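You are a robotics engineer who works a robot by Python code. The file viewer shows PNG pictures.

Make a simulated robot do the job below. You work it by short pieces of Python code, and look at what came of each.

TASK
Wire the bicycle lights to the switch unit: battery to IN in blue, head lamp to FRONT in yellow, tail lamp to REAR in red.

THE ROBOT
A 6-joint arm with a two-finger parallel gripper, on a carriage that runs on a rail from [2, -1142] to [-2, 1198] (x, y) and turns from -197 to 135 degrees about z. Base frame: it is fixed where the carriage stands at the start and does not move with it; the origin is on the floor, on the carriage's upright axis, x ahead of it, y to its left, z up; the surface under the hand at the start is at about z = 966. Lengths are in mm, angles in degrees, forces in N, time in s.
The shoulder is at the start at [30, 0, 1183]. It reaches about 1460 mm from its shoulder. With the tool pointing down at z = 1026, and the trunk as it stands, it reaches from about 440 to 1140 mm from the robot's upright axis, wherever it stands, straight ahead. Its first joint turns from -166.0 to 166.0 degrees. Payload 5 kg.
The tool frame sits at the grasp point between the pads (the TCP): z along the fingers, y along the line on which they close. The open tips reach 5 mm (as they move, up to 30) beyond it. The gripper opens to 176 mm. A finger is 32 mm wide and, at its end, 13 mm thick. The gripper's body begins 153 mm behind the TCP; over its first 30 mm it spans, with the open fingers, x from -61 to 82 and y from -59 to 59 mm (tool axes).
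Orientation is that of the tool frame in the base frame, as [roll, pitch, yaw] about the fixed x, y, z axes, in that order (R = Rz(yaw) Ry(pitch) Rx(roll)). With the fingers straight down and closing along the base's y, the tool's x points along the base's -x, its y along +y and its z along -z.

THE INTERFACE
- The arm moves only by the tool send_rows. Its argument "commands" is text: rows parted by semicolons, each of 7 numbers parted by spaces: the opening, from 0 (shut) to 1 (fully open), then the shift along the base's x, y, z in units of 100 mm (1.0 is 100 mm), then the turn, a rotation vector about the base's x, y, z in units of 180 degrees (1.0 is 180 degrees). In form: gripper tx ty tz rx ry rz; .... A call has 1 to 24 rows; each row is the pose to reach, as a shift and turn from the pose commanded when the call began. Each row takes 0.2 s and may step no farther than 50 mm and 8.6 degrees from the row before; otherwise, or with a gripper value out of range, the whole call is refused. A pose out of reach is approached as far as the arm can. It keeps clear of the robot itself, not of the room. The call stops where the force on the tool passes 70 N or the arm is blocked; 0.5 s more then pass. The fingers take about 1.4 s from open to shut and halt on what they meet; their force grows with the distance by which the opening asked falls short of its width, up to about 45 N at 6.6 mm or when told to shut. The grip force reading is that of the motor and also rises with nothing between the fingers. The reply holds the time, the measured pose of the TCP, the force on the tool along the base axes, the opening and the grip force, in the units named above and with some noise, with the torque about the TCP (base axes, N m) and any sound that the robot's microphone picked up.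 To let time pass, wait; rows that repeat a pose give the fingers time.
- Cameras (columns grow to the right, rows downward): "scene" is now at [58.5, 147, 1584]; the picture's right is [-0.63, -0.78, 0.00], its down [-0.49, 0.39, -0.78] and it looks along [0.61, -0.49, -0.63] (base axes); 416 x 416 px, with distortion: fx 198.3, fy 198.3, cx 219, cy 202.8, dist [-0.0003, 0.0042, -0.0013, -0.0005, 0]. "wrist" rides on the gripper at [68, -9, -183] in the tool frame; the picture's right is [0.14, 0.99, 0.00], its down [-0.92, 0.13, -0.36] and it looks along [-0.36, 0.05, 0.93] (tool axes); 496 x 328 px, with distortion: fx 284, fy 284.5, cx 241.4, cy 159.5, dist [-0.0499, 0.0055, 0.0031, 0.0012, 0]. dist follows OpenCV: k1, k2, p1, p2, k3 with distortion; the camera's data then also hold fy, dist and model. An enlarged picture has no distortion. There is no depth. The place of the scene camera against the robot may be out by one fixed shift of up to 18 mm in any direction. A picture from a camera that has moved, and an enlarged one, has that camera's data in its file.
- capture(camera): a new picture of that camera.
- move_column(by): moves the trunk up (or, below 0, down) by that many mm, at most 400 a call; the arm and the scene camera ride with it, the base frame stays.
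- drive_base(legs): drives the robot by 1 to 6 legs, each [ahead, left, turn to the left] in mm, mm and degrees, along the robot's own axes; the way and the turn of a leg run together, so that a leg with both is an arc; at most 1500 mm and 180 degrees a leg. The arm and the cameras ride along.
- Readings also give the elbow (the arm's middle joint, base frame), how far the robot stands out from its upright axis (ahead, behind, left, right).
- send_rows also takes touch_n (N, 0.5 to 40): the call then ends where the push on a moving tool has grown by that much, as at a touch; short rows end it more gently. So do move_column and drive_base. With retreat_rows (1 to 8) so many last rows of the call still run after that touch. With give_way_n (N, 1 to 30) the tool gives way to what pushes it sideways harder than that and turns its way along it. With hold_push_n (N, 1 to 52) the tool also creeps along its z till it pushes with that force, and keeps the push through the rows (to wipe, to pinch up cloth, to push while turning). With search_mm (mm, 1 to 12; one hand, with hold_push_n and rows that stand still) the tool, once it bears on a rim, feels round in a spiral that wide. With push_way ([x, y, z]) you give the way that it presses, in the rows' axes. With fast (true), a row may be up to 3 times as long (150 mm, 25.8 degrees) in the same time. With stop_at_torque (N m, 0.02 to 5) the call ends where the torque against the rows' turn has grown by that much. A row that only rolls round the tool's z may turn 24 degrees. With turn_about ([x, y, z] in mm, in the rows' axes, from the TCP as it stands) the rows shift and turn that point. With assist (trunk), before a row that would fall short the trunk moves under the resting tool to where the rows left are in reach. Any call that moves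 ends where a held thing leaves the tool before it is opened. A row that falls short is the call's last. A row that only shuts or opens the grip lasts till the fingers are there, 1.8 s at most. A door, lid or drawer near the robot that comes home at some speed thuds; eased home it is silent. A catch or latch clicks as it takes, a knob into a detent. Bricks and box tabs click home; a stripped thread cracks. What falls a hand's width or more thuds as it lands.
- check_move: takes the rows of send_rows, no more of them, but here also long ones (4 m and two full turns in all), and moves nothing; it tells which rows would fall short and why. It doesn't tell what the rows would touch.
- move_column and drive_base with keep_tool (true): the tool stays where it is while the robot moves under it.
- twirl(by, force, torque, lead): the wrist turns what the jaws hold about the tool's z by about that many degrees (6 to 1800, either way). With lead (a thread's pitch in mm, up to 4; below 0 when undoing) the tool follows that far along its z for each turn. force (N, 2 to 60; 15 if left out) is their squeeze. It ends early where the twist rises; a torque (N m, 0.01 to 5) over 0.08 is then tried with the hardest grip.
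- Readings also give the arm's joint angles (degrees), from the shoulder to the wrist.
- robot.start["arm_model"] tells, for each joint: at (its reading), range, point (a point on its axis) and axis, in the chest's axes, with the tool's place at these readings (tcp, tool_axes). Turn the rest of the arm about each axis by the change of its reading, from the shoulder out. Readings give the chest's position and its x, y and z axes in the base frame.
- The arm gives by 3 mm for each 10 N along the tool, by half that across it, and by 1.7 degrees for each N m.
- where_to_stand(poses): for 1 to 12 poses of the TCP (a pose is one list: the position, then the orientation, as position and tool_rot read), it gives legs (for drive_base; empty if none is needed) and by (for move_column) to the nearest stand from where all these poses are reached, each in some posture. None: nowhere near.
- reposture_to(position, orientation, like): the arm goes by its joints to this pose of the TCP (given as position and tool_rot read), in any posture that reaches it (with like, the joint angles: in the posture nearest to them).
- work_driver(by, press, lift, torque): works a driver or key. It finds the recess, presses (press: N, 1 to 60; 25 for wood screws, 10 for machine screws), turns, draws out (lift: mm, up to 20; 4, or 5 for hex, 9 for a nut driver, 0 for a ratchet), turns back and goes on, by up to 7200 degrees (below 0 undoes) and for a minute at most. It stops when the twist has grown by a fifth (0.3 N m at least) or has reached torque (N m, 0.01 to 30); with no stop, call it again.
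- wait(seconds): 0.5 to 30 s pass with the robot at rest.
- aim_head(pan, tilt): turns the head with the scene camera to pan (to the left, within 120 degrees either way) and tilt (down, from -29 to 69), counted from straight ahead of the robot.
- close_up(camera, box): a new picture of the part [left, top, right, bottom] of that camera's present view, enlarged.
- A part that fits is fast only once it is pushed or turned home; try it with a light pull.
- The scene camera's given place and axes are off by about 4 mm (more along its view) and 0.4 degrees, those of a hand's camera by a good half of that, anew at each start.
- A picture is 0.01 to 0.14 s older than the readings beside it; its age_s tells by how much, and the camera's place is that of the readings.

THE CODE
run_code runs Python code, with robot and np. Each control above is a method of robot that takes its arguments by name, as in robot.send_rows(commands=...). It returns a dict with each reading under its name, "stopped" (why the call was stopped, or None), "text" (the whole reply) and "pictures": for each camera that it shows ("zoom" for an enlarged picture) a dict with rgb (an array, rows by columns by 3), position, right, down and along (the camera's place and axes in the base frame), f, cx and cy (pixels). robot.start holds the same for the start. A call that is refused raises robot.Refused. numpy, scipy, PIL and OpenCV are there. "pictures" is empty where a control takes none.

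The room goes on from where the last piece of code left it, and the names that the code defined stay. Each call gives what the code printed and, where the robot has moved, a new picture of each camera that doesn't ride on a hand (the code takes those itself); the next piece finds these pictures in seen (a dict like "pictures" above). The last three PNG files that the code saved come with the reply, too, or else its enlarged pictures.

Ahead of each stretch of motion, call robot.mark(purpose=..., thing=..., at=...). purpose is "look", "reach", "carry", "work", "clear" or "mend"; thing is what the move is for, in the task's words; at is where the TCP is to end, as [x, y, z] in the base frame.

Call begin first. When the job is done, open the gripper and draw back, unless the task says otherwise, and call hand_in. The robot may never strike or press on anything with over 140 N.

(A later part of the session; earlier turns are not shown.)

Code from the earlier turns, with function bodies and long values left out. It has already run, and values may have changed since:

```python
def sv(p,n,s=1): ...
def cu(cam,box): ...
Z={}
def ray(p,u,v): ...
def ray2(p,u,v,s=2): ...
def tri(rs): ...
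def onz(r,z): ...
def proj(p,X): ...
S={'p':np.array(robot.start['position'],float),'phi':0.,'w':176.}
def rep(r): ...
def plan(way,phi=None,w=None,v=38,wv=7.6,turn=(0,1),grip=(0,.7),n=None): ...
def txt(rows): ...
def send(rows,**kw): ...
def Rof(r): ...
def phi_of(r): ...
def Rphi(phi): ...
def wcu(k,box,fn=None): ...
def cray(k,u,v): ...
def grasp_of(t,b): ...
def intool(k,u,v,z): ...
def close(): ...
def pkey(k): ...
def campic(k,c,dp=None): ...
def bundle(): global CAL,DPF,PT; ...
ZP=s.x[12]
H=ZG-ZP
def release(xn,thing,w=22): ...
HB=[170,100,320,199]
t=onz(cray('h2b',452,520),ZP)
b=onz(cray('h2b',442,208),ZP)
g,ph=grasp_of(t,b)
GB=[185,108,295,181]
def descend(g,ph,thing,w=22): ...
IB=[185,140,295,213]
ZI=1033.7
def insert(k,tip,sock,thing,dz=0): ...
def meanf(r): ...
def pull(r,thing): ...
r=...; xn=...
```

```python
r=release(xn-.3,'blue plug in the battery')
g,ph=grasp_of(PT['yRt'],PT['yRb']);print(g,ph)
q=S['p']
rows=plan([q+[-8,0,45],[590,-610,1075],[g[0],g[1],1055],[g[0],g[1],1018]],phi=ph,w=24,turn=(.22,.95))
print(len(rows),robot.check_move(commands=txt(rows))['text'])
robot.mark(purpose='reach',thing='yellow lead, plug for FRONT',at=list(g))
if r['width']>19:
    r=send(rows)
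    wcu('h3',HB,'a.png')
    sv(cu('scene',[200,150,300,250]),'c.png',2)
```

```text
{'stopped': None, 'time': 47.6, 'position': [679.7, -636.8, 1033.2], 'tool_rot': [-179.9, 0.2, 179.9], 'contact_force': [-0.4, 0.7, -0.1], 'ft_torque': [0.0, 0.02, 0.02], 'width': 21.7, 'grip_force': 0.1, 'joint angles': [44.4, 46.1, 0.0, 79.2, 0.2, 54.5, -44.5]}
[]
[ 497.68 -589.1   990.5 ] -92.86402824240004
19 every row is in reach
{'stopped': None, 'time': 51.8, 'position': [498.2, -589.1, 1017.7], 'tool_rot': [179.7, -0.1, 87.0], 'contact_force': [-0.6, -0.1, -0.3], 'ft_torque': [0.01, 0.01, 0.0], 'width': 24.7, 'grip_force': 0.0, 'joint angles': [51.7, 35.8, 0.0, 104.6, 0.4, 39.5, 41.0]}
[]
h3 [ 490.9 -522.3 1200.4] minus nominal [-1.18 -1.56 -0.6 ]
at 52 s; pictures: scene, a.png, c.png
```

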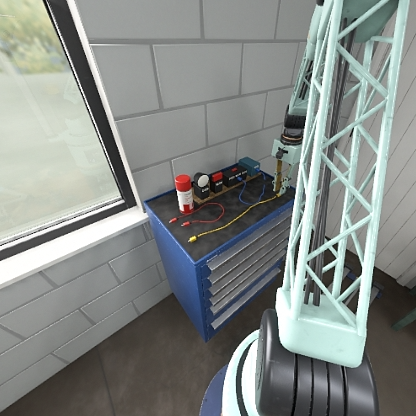

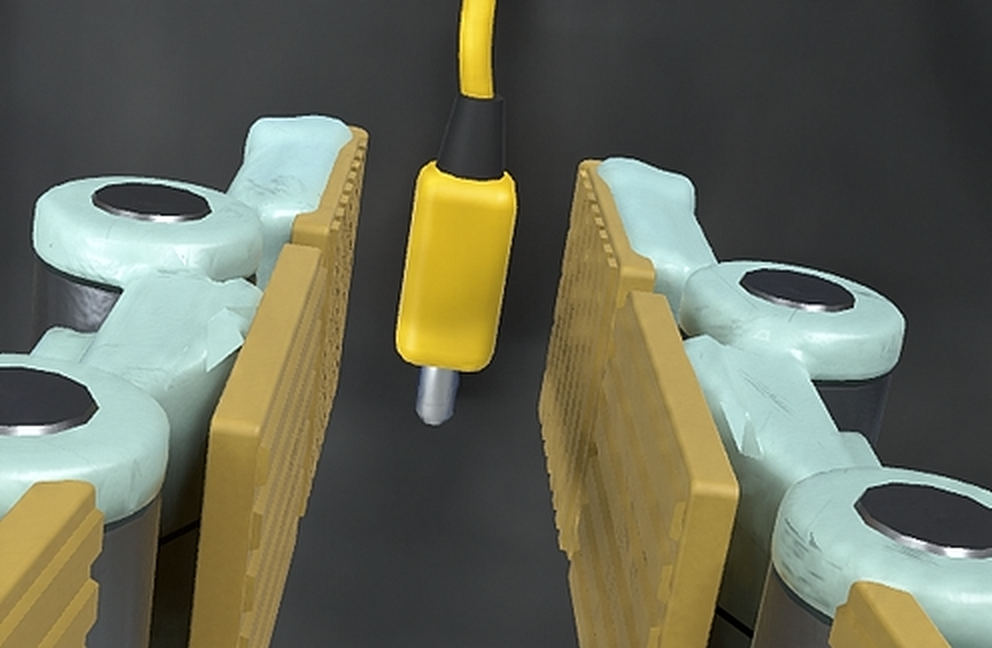

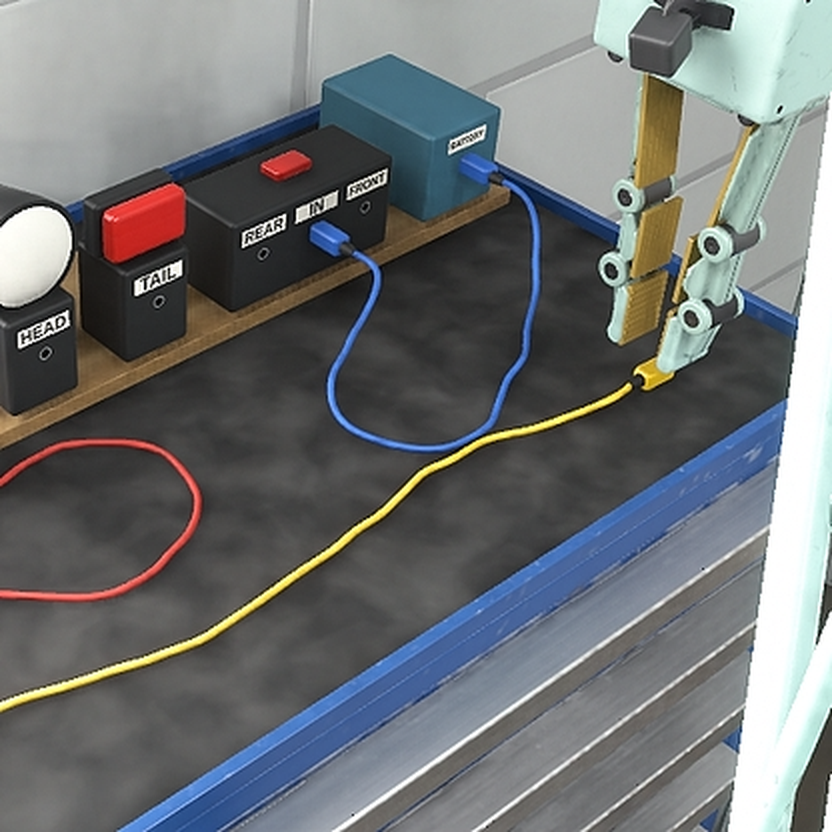

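```python
t=onz(cray('h3',433,421),ZP);b=onz(cray('h3',481,99),ZP);print(t,b,np.linalg.norm(t-b))
g,ph=grasp_of(t,b);print(g,ph)
r=descend(g,ph,'yellow lead, plug for FRONT',w=24)
if r['stopped'] is None and abs(r['contact_force'][2])<3:
  r=close()
  if 10<r['width']<15:
    pre=np.array([660,-541.8,ZI]);q=S['p']
    robot.mark(purpose='carry',thing='yellow lead, plug for FRONT',at=list(pre))
    rows=plan([q+[0,10,70],[545,-542,1115],[635,-541.8,1060],pre],phi=0,w=0,v=32,turn=(.08,.8))
    print(len(rows),robot.check_move(commands=txt(rows))['text'])
    r=send(rows)
    wcu('i3',IB,'a.png'); wcu('i3c',GB,'b.png')
    sv(cu('scene',[160,140,290,270]),'c.png',2)
```

```text
[ 496.62 -617.59  971.17] [ 498.96 -572.9   971.17] 44.74913300936514
[ 498.13 -588.75  990.5 ] -92.98558538502502
{'stopped': None, 'time': 53.1, 'position': [496.6, -587.0, 989.7], 'tool_rot': [179.8, -0.1, 87.1], 'contact_force': [-0.1, 0.8, 0.1], 'ft_torque': [0.02, 0.01, 0.03], 'width': 24.7, 'grip_force': 0.1, 'joint angles': [51.7, 37.5, 0.0, 105.4, 0.4, 37.0, 41.0]}
[]
{'stopped': None, 'time': 54.1, 'position': [496.5, -586.9, 989.9], 'tool_rot': [179.8, -0.1, 87.1], 'contact_force': [0.7, -0.4, -0.2], 'ft_torque': [-0.01, -0.05, 0.0], 'width': 12.9, 'grip_force': 44.6, 'joint angles': [51.7, 37.5, 0.0, 105.4, 0.4, 37.0, 40.9]}
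['mean force: [-0.14, 0.09, 0.21]']
19 every row is in reach
{'stopped': None, 'time': 58.3, 'position': [657.1, -541.3, 1033.0], 'tool_rot': [179.9, -0.2, -179.9], 'contact_force': [-0.6, 0.2, 0.0], 'ft_torque': [-0.01, 0.01, -0.05], 'width': 13.2, 'grip_force': 44.7, 'joint angles': [40.7, 40.1, 0.0, 92.4, -0.1, 47.7, -40.7]}
[]
i3 [ 592.2 -550.9 1216.2] minus nominal [ 0.2 -0.1 -0.5]
i3c [ 592.2 -550.9 1216.2] minus nominal [ 0.2 -0.1 -0.5]
at 58 s; pictures: scene, a.png, b.png, c.png
```

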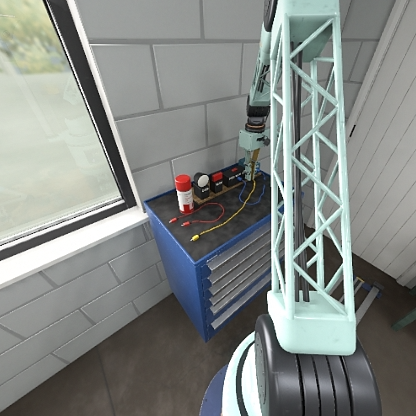

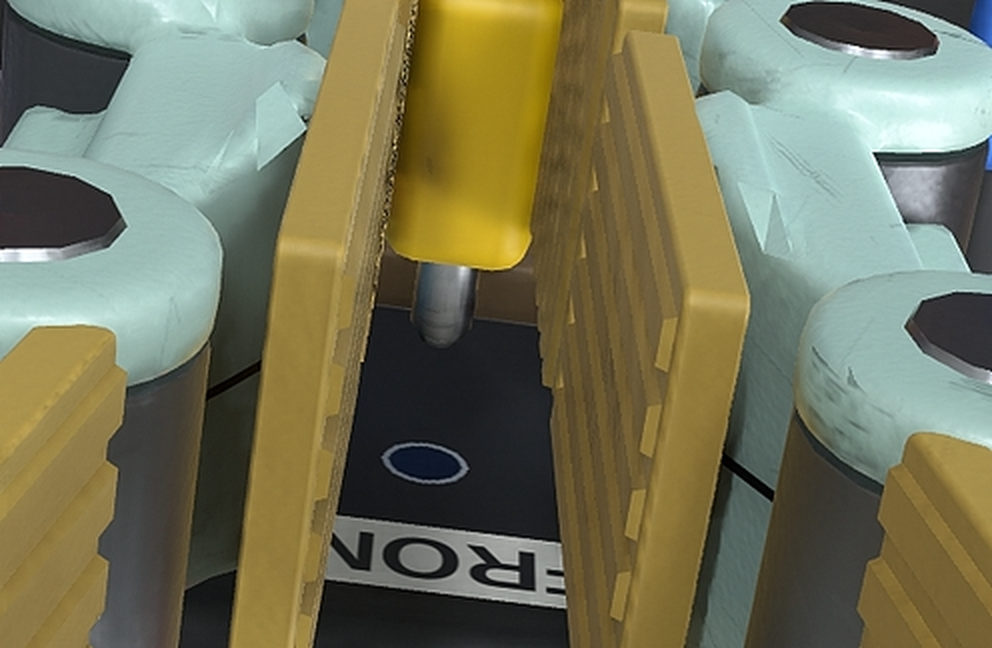

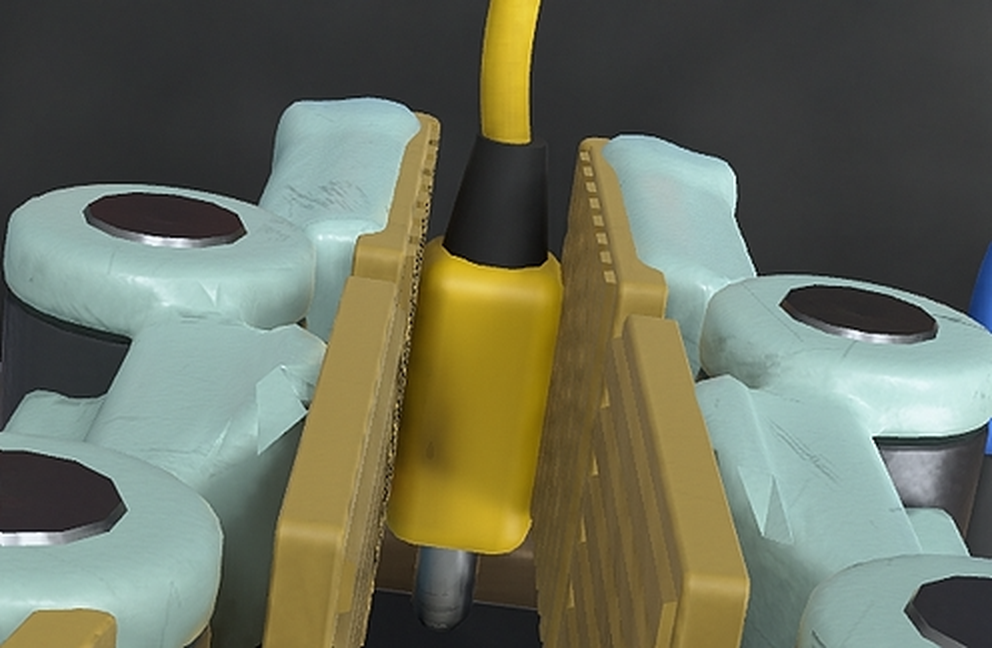

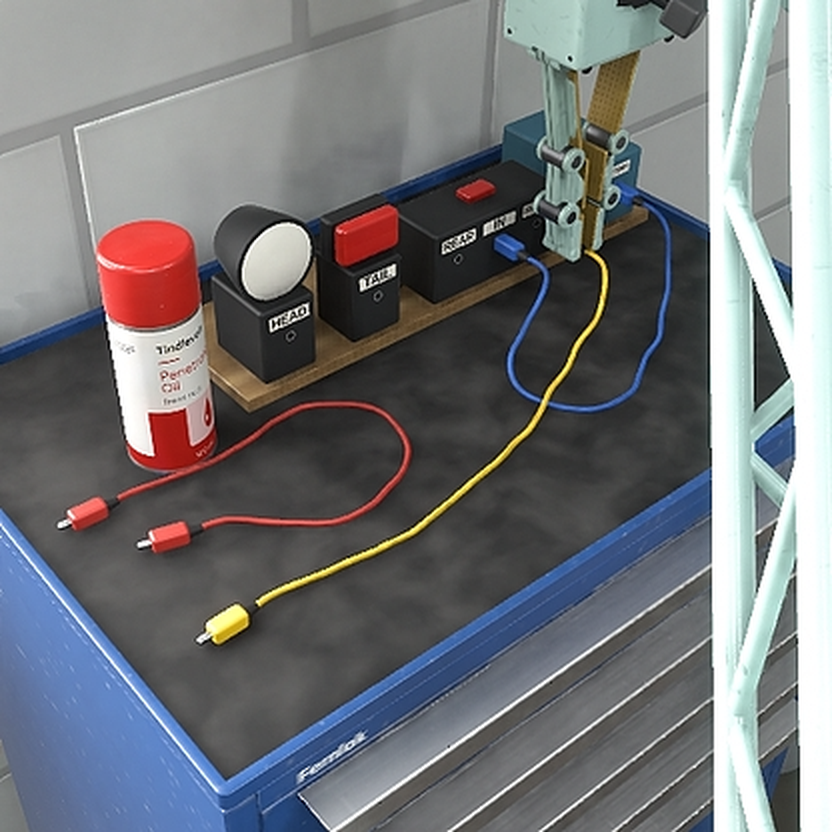

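```python
r,xs=insert('i3',(440,340),(425,464),'yellow plug into FRONT')
wcu('j3',IB,'a.png')
if r['stopped'] is None and 'snap' in r['text']:
    r,xn=pull(r,'yellow plug in FRONT'); wcu('j3b',IB,'b.png')
Z['yL']=cu('scene',[162,205,210,253]); sv(Z['yL'],'c.png',2)
```

```text
tip [-29.55  -0.22  19.33] sock [-42.17   0.08  19.33] gap 12.625057334310668 dy 0.09756260245710563 seat 681.9250573343106
{'stopped': None, 'time': 61.0, 'position': [680.7, -540.4, 1033.2], 'tool_rot': [179.9, -0.6, -179.8], 'contact_force': [-12.3, 2.7, 2.4], 'ft_torque': [0.07, 0.17, 0.06], 'width': 12.9, 'grip_force': 44.1, 'joint angles': [39.6, 41.6, 0.0, 89.1, -0.3, 49.9, -39.5]}
['mean force: [-12.92, 2.44, 1.68]', 'heard: snap']
j3 [ 616.5 -550.  1218.4] minus nominal [-1.63  0.7   1.7 ]
{'stopped': None, 'time': 61.9, 'position': [680.3, -540.2, 1032.9], 'tool_rot': [-179.9, 0.2, -179.9], 'contact_force': [3.4, 1.6, 0.8], 'ft_torque': [0.02, -0.03, 0.04], 'width': 12.9, 'grip_force': 45.0, 'joint angles': [39.8, 41.2, 0.0, 90.1, 0.1, 48.5, -39.9]}
['mean force: [3.22, 0.85, -0.53]']
neutral 681.4268755161288
j3b [ 612.5 -549.1 1216.2] minus nominal [ 0.47  1.2  -0.5 ]
at 62 s; pictures: scene, a.png, b.png, c.png
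```

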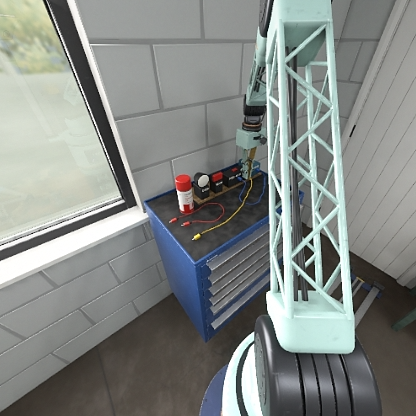

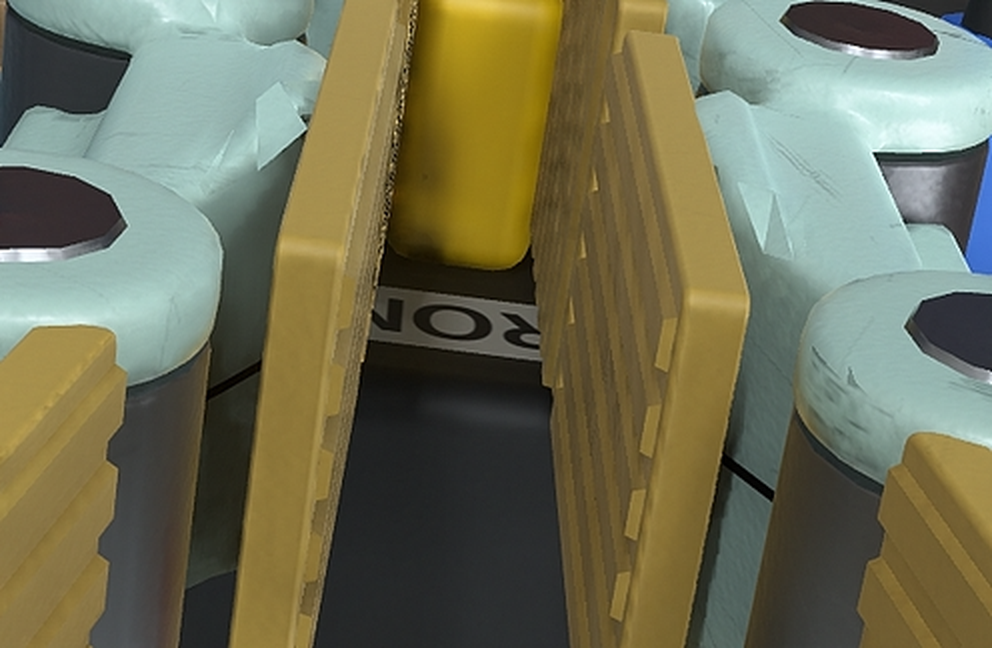

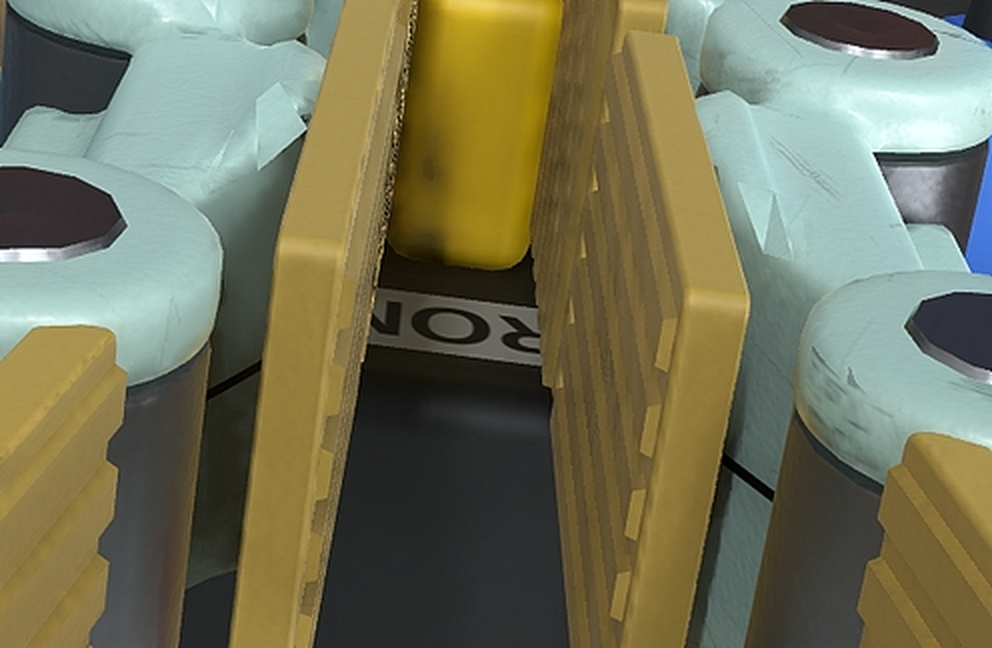

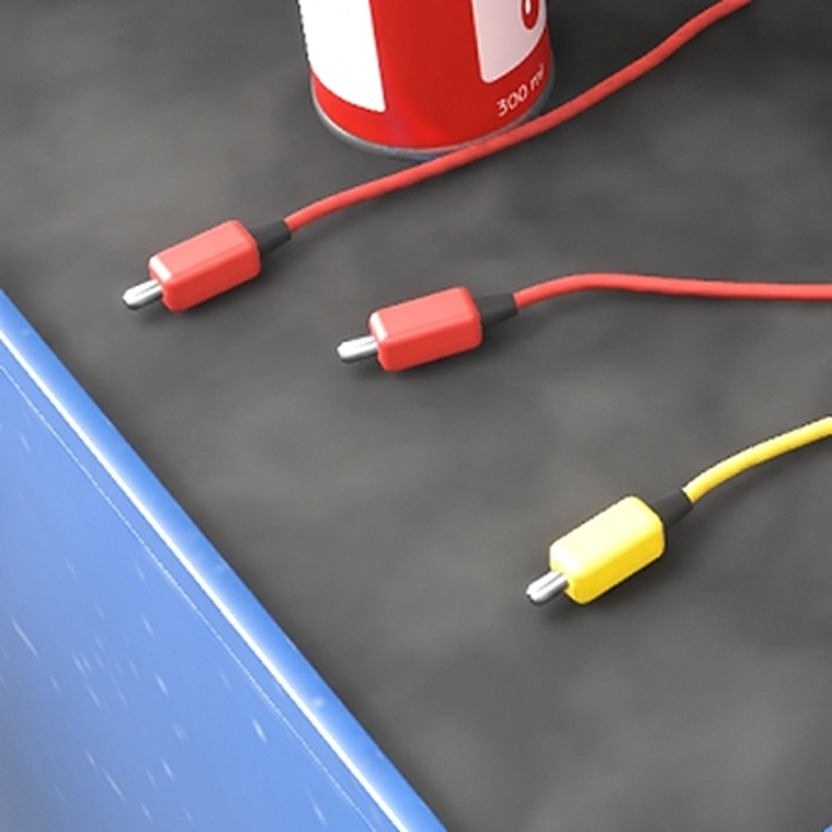

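```python
t=onz(cray('yL',531,597),ZP);b=onz(cray('yL',688,496),ZP);print(t,b,np.linalg.norm(t-b))
g,ph=grasp_of(t,b);print(g,ph)
r=release(xn-.3,'yellow plug in FRONT')
q=S['p']
rows=plan([q+[-8,0,50],[610,-490,1085],[545,-260,1075],[g[0],g[1],1060],[g[0],g[1],1018]],phi=ph,w=25,turn=(.22,.95),v=36)
print(len(rows),robot.check_move(commands=txt(rows))['text']); print([(p.round(),round(a)) for p,a,_ in rows[:8]])
robot.mark(purpose='reach',thing='yellow lead, plug for the head lamp',at=list(g))
if r['width']>19:
    r=send(rows)
    wcu('h4',HB,'a.png')
    sv(cu('scene',[160,140,290,270]),'c.png',2)
```

```text
[523.73 -89.98 971.17] [ 526.55 -135.66  971.17] 45.75782181166316
[ 525.54 -119.31  990.5 ] 93.52908541364475
{'stopped': None, 'time': 62.6, 'position': [680.3, -541.2, 1033.8], 'tool_rot': [-179.9, 0.2, 180.0], 'contact_force': [-0.6, -0.3, 0.2], 'ft_torque': [-0.01, 0.04, 0.02], 'width': 21.8, 'grip_force': 0.0, 'joint angles': [39.8, 41.2, 0.0, 90.0, 0.1, 48.6, -40.0]}
[]
20 every row is in reach
[(array([ 681., -541., 1037.]), 0), (array([ 678., -541., 1047.]), 0), (array([ 672., -538., 1063.]), 0), (array([ 658., -528., 1080.]), 0), (array([ 635., -509., 1084.]), 1), (array([ 616., -480., 1084.]), 6), (array([ 602., -448., 1083.]), 13), (array([ 590., -416., 1082.]), 20)]
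{'stopped': None, 'time': 67.1, 'position': [524.2, -118.6, 1017.0], 'tool_rot': [180.0, -0.1, -86.5], 'contact_force': [0.8, -0.5, -0.1], 'ft_torque': [-0.02, 0.04, -0.01], 'width': 24.8, 'grip_force': 0.0, 'joint angles': [13.4, 22.2, 0.0, 135.3, -0.2, 22.5, -106.8]}
[]
h4 [ 540.2 -185.2 1200.9] minus nominal [ 1.49  1.42 -0.1 ]
at 67 s; pictures: scene, a.png, c.png
```

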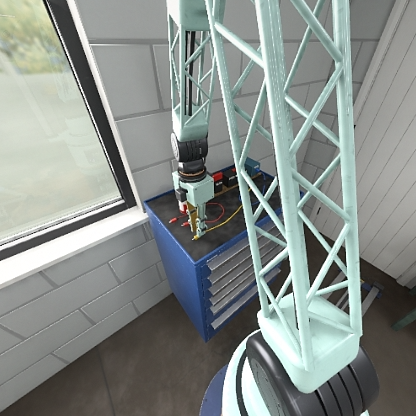

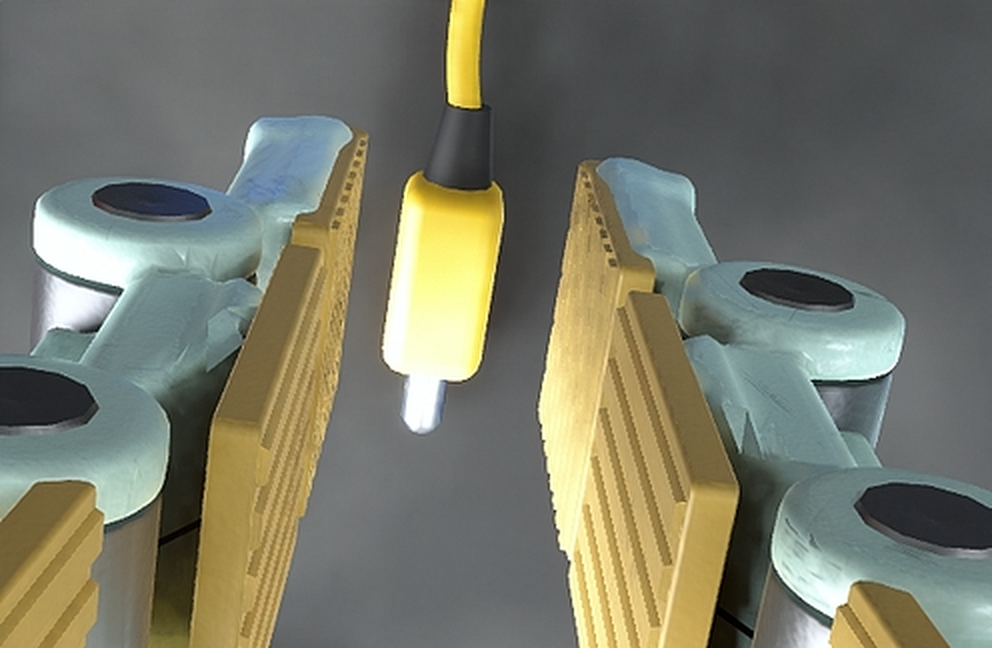

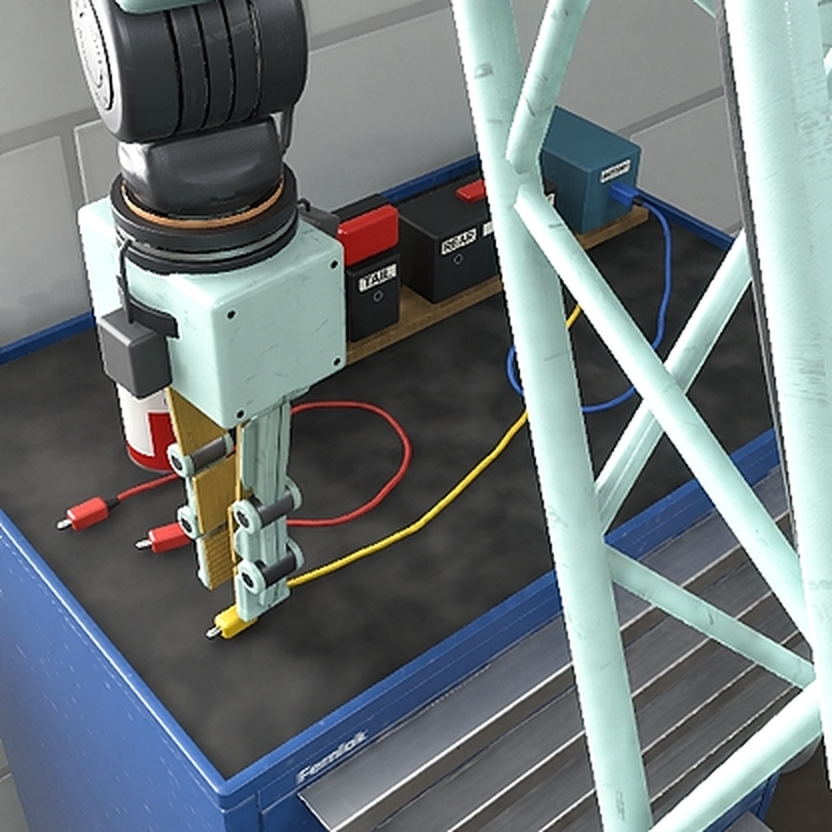

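```python
print('lens',tri([cray('s5',692,206),cray('w4',205,304)]),'can top',tri([cray('s5',366,163),cray('w4',722,382)]))
t=onz(cray('h4',420,430),ZP);b=onz(cray('h4',469,108),ZP);print(t,b,np.linalg.norm(t-b))
g,ph=grasp_of(t,b);print(g,ph)
r=descend(g,ph,'yellow lead, plug for the head lamp',w=25)
if r['stopped'] is None and abs(r['contact_force'][2])<3:
  r=close()
  if 10<r['width']<15:
    pre=np.array([659,-281.6,ZI]);q=S['p']
    robot.mark(purpose='carry',thing='yellow lead, plug for the head lamp',at=list(pre))
    rows=plan([q+[0,-8,55],[545,-235,1060],[610,-281.6,1042],pre],phi=0,w=0,v=32,turn=(.08,.9))
    print(len(rows),robot.check_move(commands=txt(rows))['text'])
    r=send(rows)
    wcu('i4',IB,'a.png'); sv(robot.capture(camera='wrist')['pictures']['wrist'],'b.png',2)
    sv(cu('scene',[160,140,290,270]),'c.png',2)
```

```text
lens (array([ 712.26, -281.47, 1073.55]), [0.46, 0.46]) can top (array([ 698.78, -171.58, 1137.84]), [0.1, 0.1])
[524.89 -89.22 971.17] [ 527.33 -134.1   971.17] 44.94822187930663
[ 526.46 -118.15  990.5 ] 93.11860607952089
{'stopped': None, 'time': 68.7, 'position': [525.7, -119.2, 990.3], 'tool_rot': [179.9, -0.1, -87.1], 'contact_force': [0.4, 0.4, 0.2], 'ft_torque': [0.04, -0.01, 0.02], 'width': 24.8, 'grip_force': 0.0, 'joint angles': [13.4, 24.9, 0.0, 136.1, -0.3, 19.0, -106.1]}
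[]
{'stopped': None, 'time': 69.7, 'position': [525.6, -119.2, 990.3], 'tool_rot': [179.9, -0.1, -87.1], 'contact_force': [-0.3, 0.7, -0.5], 'ft_torque': [-0.02, 0.01, 0.01], 'width': 12.5, 'grip_force': 44.7, 'joint angles': [13.4, 25.0, 0.0, 136.1, -0.3, 19.0, -106.1]}
['mean force: [-0.02, -0.09, 0.05]']
17 every row is in reach
{'stopped': None, 'time': 73.5, 'position': [657.7, -281.0, 1033.6], 'tool_rot': [-180.0, 0.2, -179.8], 'contact_force': [-0.7, 0.0, -1.3], 'ft_torque': [0.02, -0.02, -0.03], 'width': 13.1, 'grip_force': 44.0, 'joint angles': [24.1, 30.8, 0.0, 112.7, 0.0, 36.3, -24.3]}
[]
i4 [ 591.2 -290.9 1216.7] minus nominal [ 0.2 -0.3  0. ]
at 74 s; pictures: scene, a.png, b.png, c.png
```

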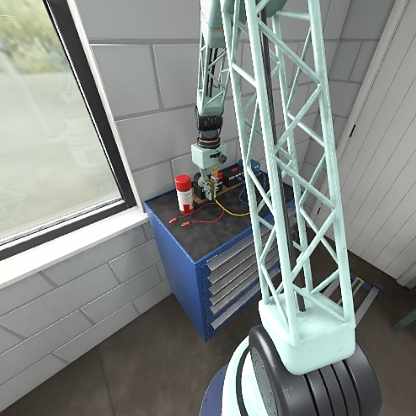

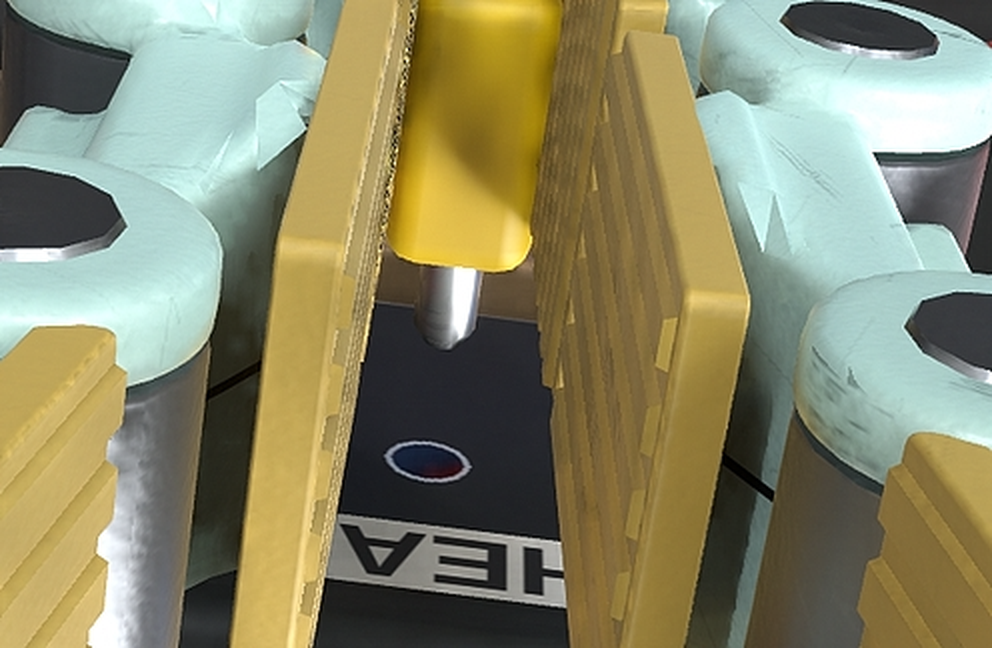

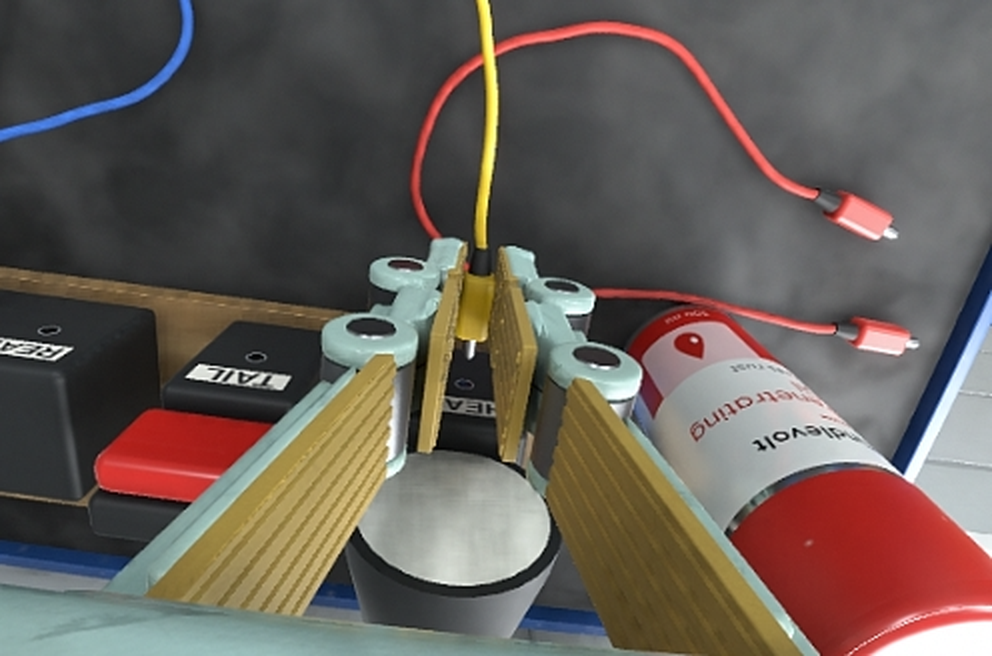

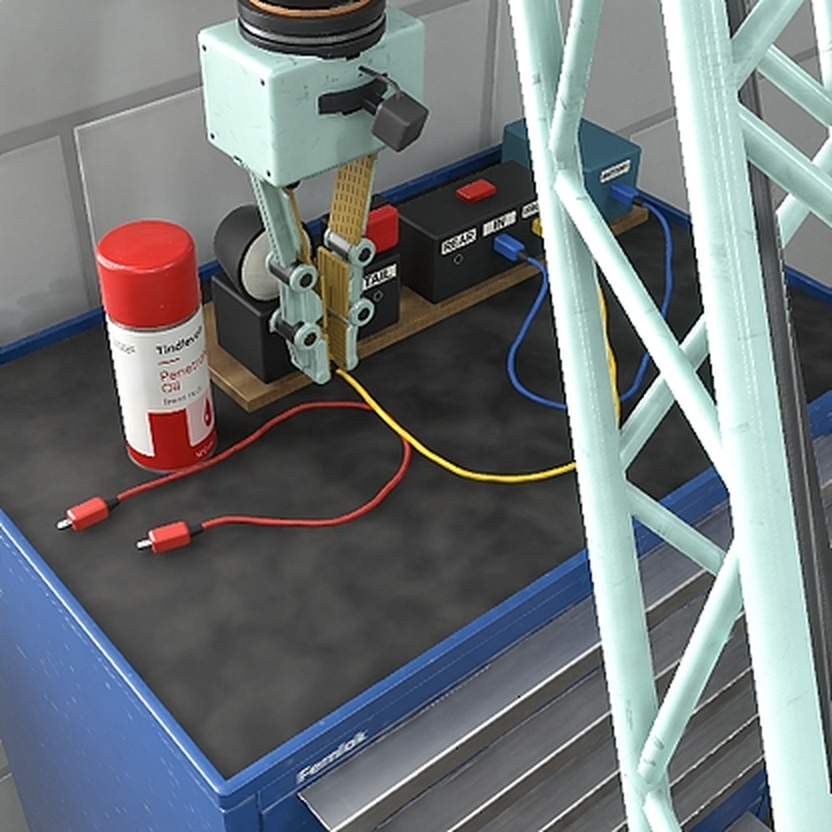

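```python
wcu('red',[370,85,496,185],'c.png')
r,xs=insert('i4',(445,342),(428,461),'yellow plug into the head lamp')
wcu('j4',IB,'a.png')
if r['stopped'] is None and 'snap' in r['text']:
    r,xn=pull(r,'yellow plug in the head lamp'); wcu('j4b',IB,'b.png')
```

```text
red [ 591.2 -290.9 1216.7] minus nominal [ 0.2 -0.3  0. ]
tip [-29.68   0.25  19.33] sock [-41.83   0.31  19.33] gap 12.14667141463076 dy -0.14208701147238118 seat 680.4466714146307
{'stopped': None, 'time': 76.3, 'position': [679.9, -280.2, 1033.1], 'tool_rot': [180.0, -0.3, -179.9], 'contact_force': [-10.6, -0.4, 2.1], 'ft_torque': [0.01, 0.16, 0.03], 'width': 12.8, 'grip_force': 44.7, 'joint angles': [23.3, 32.3, 0.0, 109.6, -0.2, 38.5, -23.2]}
['mean force: [-10.8, 0.63, 1.99]', 'heard: snap']
j4 [ 614.2 -290.2 1216.3] minus nominal [-2.45  0.54 -0.4 ]
{'stopped': None, 'time': 77.2, 'position': [679.6, -280.2, 1032.8], 'tool_rot': [-180.0, 0.3, -179.8], 'contact_force': [3.8, 0.3, -0.6], 'ft_torque': [-0.01, -0.06, 0.03], 'width': 12.8, 'grip_force': 44.6, 'joint angles': [23.4, 32.0, 0.0, 110.2, 0.1, 37.5, -23.7]}
['mean force: [3.09, 0.9, -0.74]']
neutral 680.7193986873581
j4b [ 613.2 -290.6 1217. ] minus nominal [1.88 0.04 0.3 ]
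at 77 s; pictures: scene, c.png, a.png, b.png
```

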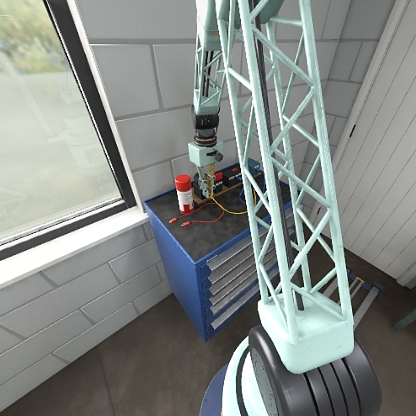

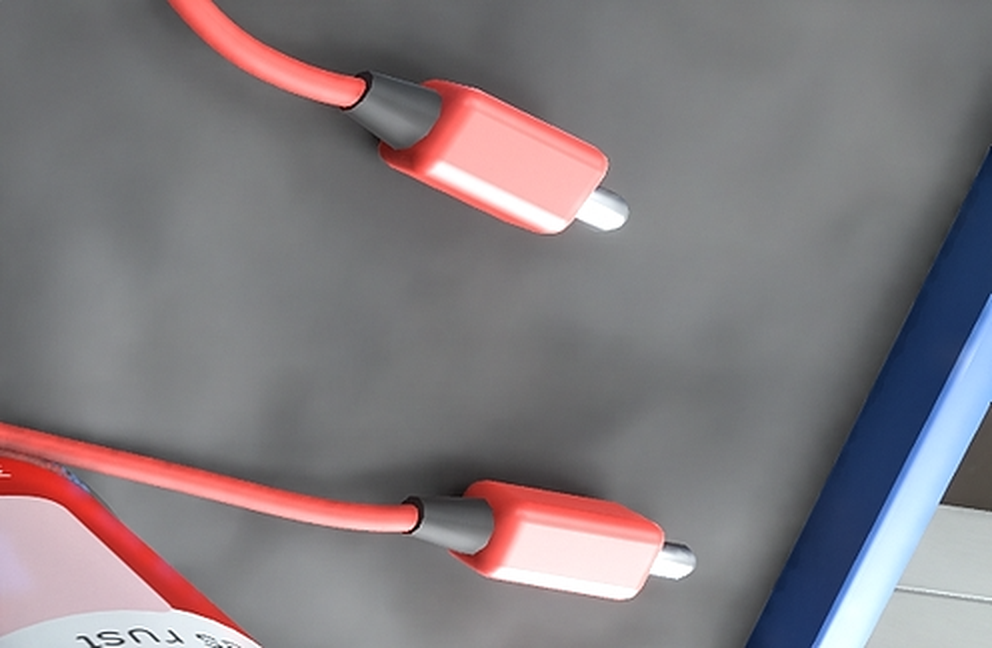

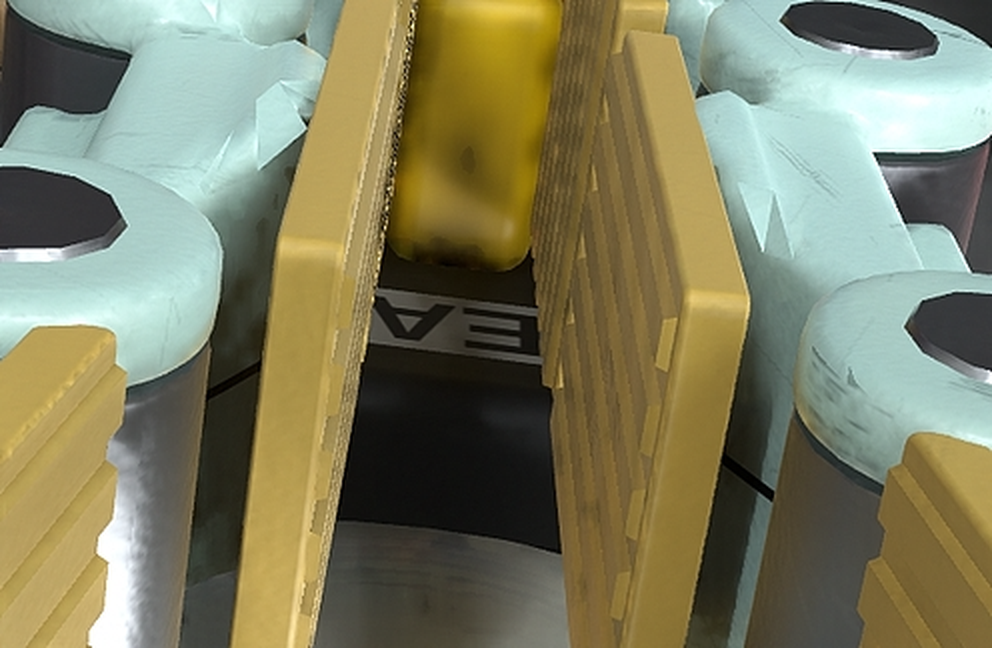

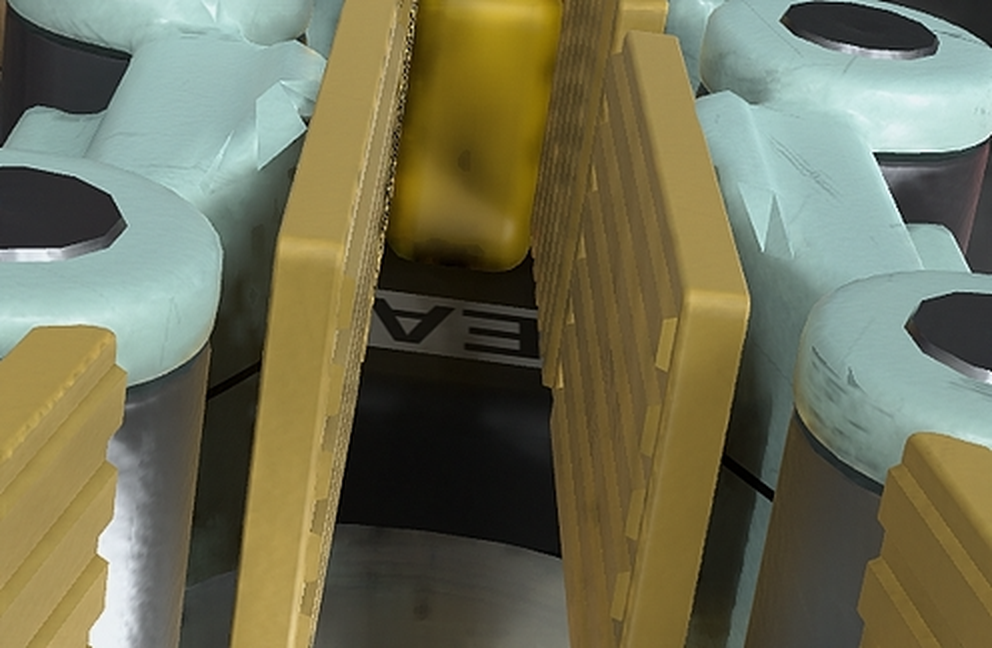

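```python
t=onz(cray('red',690,563),ZP);b=onz(cray('red',413,516),ZP);print(t,b,np.linalg.norm(t-b))
tA=onz(cray('red',623,217),ZP);bA=onz(cray('red',358,91),ZP);print(tA,bA)
t=(t+onz(cray('p0b',512,102),ZP))/2;b=(b+onz(cray('p0b',411,591),ZP))/2
g,ph=grasp_of(t,b);print(g,ph)
CAN=np.array([699,-172,0.])
def canclear(rows):
    out=[]
    for p,a,_ in rows:
        d=Rphi(a).T@(CAN-p); e=np.maximum(abs(d[:2])-[17,50],0); out.append(round(np.linalg.norm(e)-33))
    return out
r=release(xn-.3,'yellow plug in the head lamp')
q=S['p']
rows=plan([q+[-10,0,48],[605,-250,1085],[595,-130,1080],[g[0]-5,g[1]+4,1060],[g[0],g[1],1020]],phi=ph,w=25,turn=(.22,.92),v=34)
print(len(rows),robot.check_move(commands=txt(rows))['text'],canclear(rows))
robot.mark(purpose='reach',thing='red lead, plug for REAR',at=list(g))
if r['width']>19 and min(canclear(rows))>18:
    r=send(rows)
    wcu('h5',HB,'a.png'); sv(robot.capture(camera='wrist')['pictures']['wrist'],'b.png',2)
    Z['h5s']=cu('scene',[140,135,230,225]); sv(Z['h5s'],'c.png',2)
```

```text
[670.08 -62.6  971.17] [ 668.67 -107.57  971.17] 44.99167877818356
[620.37 -94.89 971.17] [ 608.76 -138.6   971.17]
[668.82 -91.47 990.5 ] 88.366553997314
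{'stopped': None, 'time': 77.9, 'position': [678.6, -282.9, 1032.4], 'tool_rot': [179.7, -0.1, -179.8], 'contact_force': [0.7, -0.2, -0.6], 'ft_torque': [0.02, 0.0, 0.01], 'width': 21.4, 'grip_force': 0.2, 'joint angles': [23.6, 32.2, 0.0, 109.8, 0.4, 38.2, -24.1]}
[]
19 every row is in reach [27, 27, 26, 25, 27, 37, 51, 56, 49, 32, 18, 14, 13, 7, 15, 25, 30, 30, 30]
at 78 s; pictures: scene
```

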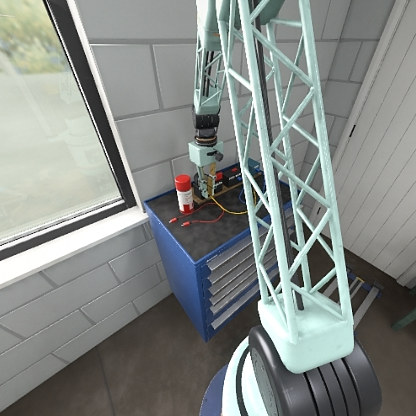

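```python
rows=plan([q+[-10,0,48],[585,-255,1080],[580,-95,1080],[g[0]-5,g[1]+10,1058],[g[0],g[1],1020]],phi=ph,w=25,turn=(.22,.92),v=34)
print(len(rows),robot.check_move(commands=txt(rows))['text'],canclear(rows))
robot.mark(purpose='reach',thing='red lead, plug for REAR',at=list(g))
if min(canclear(rows))>18:
    r=send(rows)
    wcu('h5',HB,'a.png'); sv(robot.capture(camera='wrist')['pictures']['wrist'],'b.png',2)
    Z['h5s']=cu('scene',[140,135,230,225]); sv(Z['h5s'],'c.png',2)
```

```text
19 every row is in reach [27, 27, 26, 27, 34, 51, 67, 70, 60, 44, 35, 38, 37, 26, 24, 30, 32, 30, 30]
{'stopped': None, 'time': 82.2, 'position': [669.2, -89.3, 1020.3], 'tool_rot': [179.8, -0.1, -91.8], 'contact_force': [0.4, -0.3, -0.3], 'ft_torque': [-0.05, -0.02, 0.03], 'width': 24.9, 'grip_force': 0.1, 'joint angles': [8.0, 29.3, 0.0, 118.6, -0.3, 32.2, -96.0]}
[]
h5 [ 676.8 -158.2 1203.4] minus nominal [0.92 1.5  0.4 ]
at 82 s; pictures: scene, a.png, b.png, c.png
```

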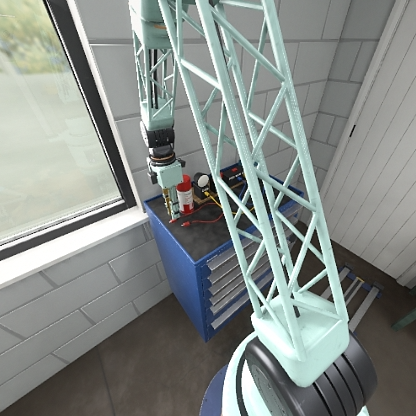

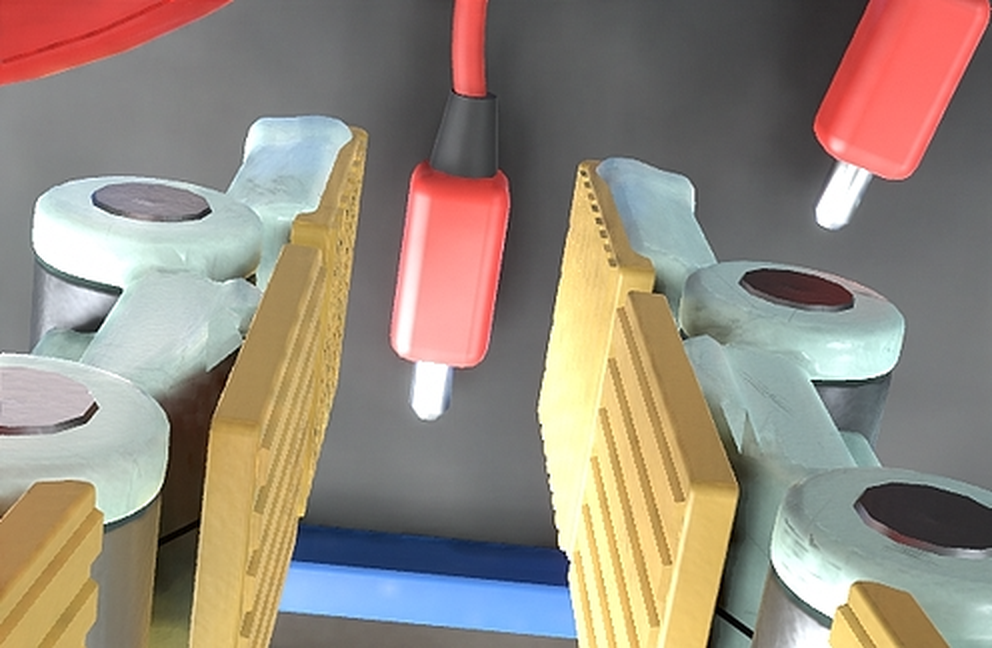

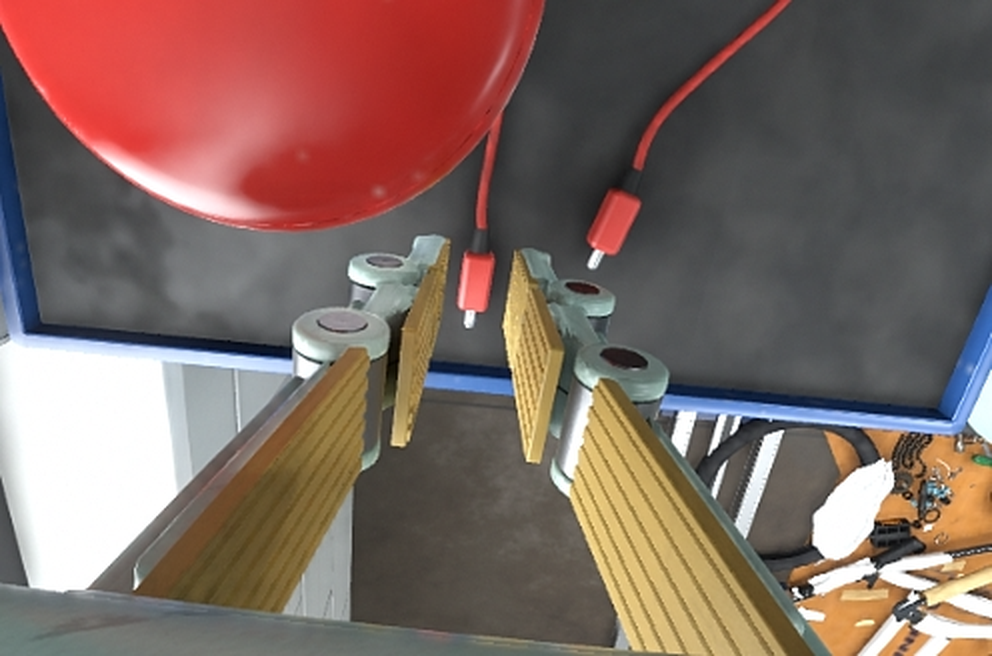

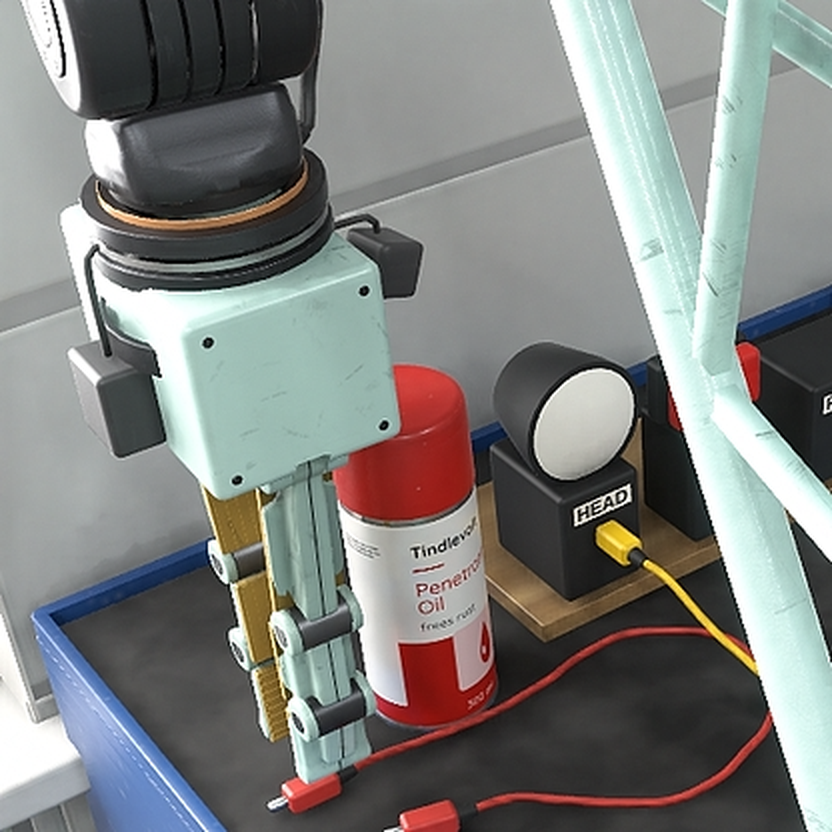

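```python
t=onz(cray('h5',427,416),ZP);b=onz(cray('h5',474,97),ZP);print(t,b,np.linalg.norm(t-b))
g,ph=grasp_of(t,b);print(g,ph)
r=descend(g,ph,'red lead, plug for REAR',w=25)
if r['stopped'] is None and abs(r['contact_force'][2])<3:
  r=close()
  if 10<r['width']<15:
    pre=np.array([660,-451.3,ZI]);q=S['p']
    robot.mark(purpose='carry',thing='red lead, plug for REAR',at=list(pre))
    rows=plan([q+[-12,0,130],[610,-215,1300],[625,-400,1200],[640,-451.3,1075],pre],phi=0,w=0,n=24,turn=(.25,.85))
    print(len(rows),robot.check_move(commands=txt(rows))['text'],list(zip(canclear(rows),[round(p[2]) for p,_,_ in rows])),max(np.linalg.norm(a[0]-b[0]) for a,b in zip(rows,rows[1:])))
    if all(c>15 or p[2]>1190 for c,(p,_,_) in zip(canclear(rows),rows)):
      r=send(rows)
      wcu('i5',IB,'a.png'); sv(robot.capture(camera='wrist')['pictures']['wrist'],'b.png',2)
      sv(cu('scene',[160,140,290,270]),'c.png',2)
```

```text
[670.11 -62.79 971.17] [ 668.75 -107.42  971.17] 44.645463482080395
[669.23 -91.6  990.5 ] 88.26098520656066
{'stopped': None, 'time': 83.6, 'position': [668.1, -92.5, 989.5], 'tool_rot': [179.8, -0.1, -91.8], 'contact_force': [-0.2, 0.2, 0.5], 'ft_torque': [0.01, -0.05, 0.0], 'width': 24.9, 'grip_force': 0.1, 'joint angles': [8.1, 31.6, 0.0, 119.4, -0.3, 29.1, -96.0]}
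[]
{'stopped': None, 'time': 84.5, 'position': [668.1, -92.5, 989.4], 'tool_rot': [179.8, -0.1, -91.8], 'contact_force': [-0.1, 0.2, 0.2], 'ft_torque': [0.0, -0.01, 0.0], 'width': 12.9, 'grip_force': 45.0, 'joint angles': [8.1, 31.6, 0.0, 119.5, -0.3, 29.1, -96.0]}
['mean force: [-0.07, 0.07, 0.02]']
24 every row is in reach [(29, 994), (29, 1003), (29, 1019), (27, 1041), (23, 1070), (15, 1104), (2, 1140), (-15, 1175), (-15, 1207), (-12, 1237), (19, 1259), (56, 1268), (86, 1262), (103, 1246), (120, 1225), (140, 1202), (160, 1174), (176, 1141), (186, 1109), (193, 1081), (196, 1060), (197, 1045), (197, 1037), (197, 1034)] 38.50727034903707
at 85 s; pictures: scene
```

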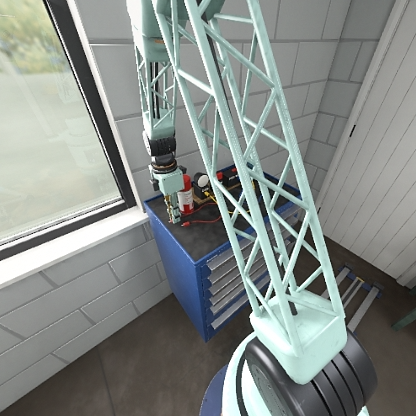

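```python
rows=plan([q+[-4,0,50],[600,-115,1170],[595,-245,1300],[625,-410,1190],[640,-451.3,1075],pre],phi=0,w=0,n=24,turn=(.25,.85))
print(len(rows),robot.check_move(commands=txt(rows))['text'],list(zip(canclear(rows),[round(p[2]) for p,_,_ in rows])),max(np.linalg.norm(a[0]-b[0]) for a,b in zip(rows,rows[1:])))
robot.mark(purpose='carry',thing='red lead, plug for REAR',at=list(pre))
if all(c>18 or p[2]>1200 for c,(p,_,_) in zip(canclear(rows),rows)):
      r=send(rows)
      wcu('i5',IB,'a.png'); sv(robot.capture(camera='wrist')['pictures']['wrist'],'b.png',2)
      sv(cu('scene',[160,140,290,270]),'c.png',2)
```

```text
24 every row is in reach [(29, 994), (29, 1003), (28, 1020), (26, 1042), (23, 1069), (20, 1102), (18, 1136), (16, 1170), (17, 1202), (17, 1231), (35, 1256), (67, 1269), (96, 1267), (112, 1251), (126, 1230), (143, 1205), (162, 1177), (178, 1144), (188, 1110), (194, 1082), (197, 1061), (198, 1046), (197, 1037), (197, 1034)] 39.21861200533363
at 85 s; pictures: scene
```

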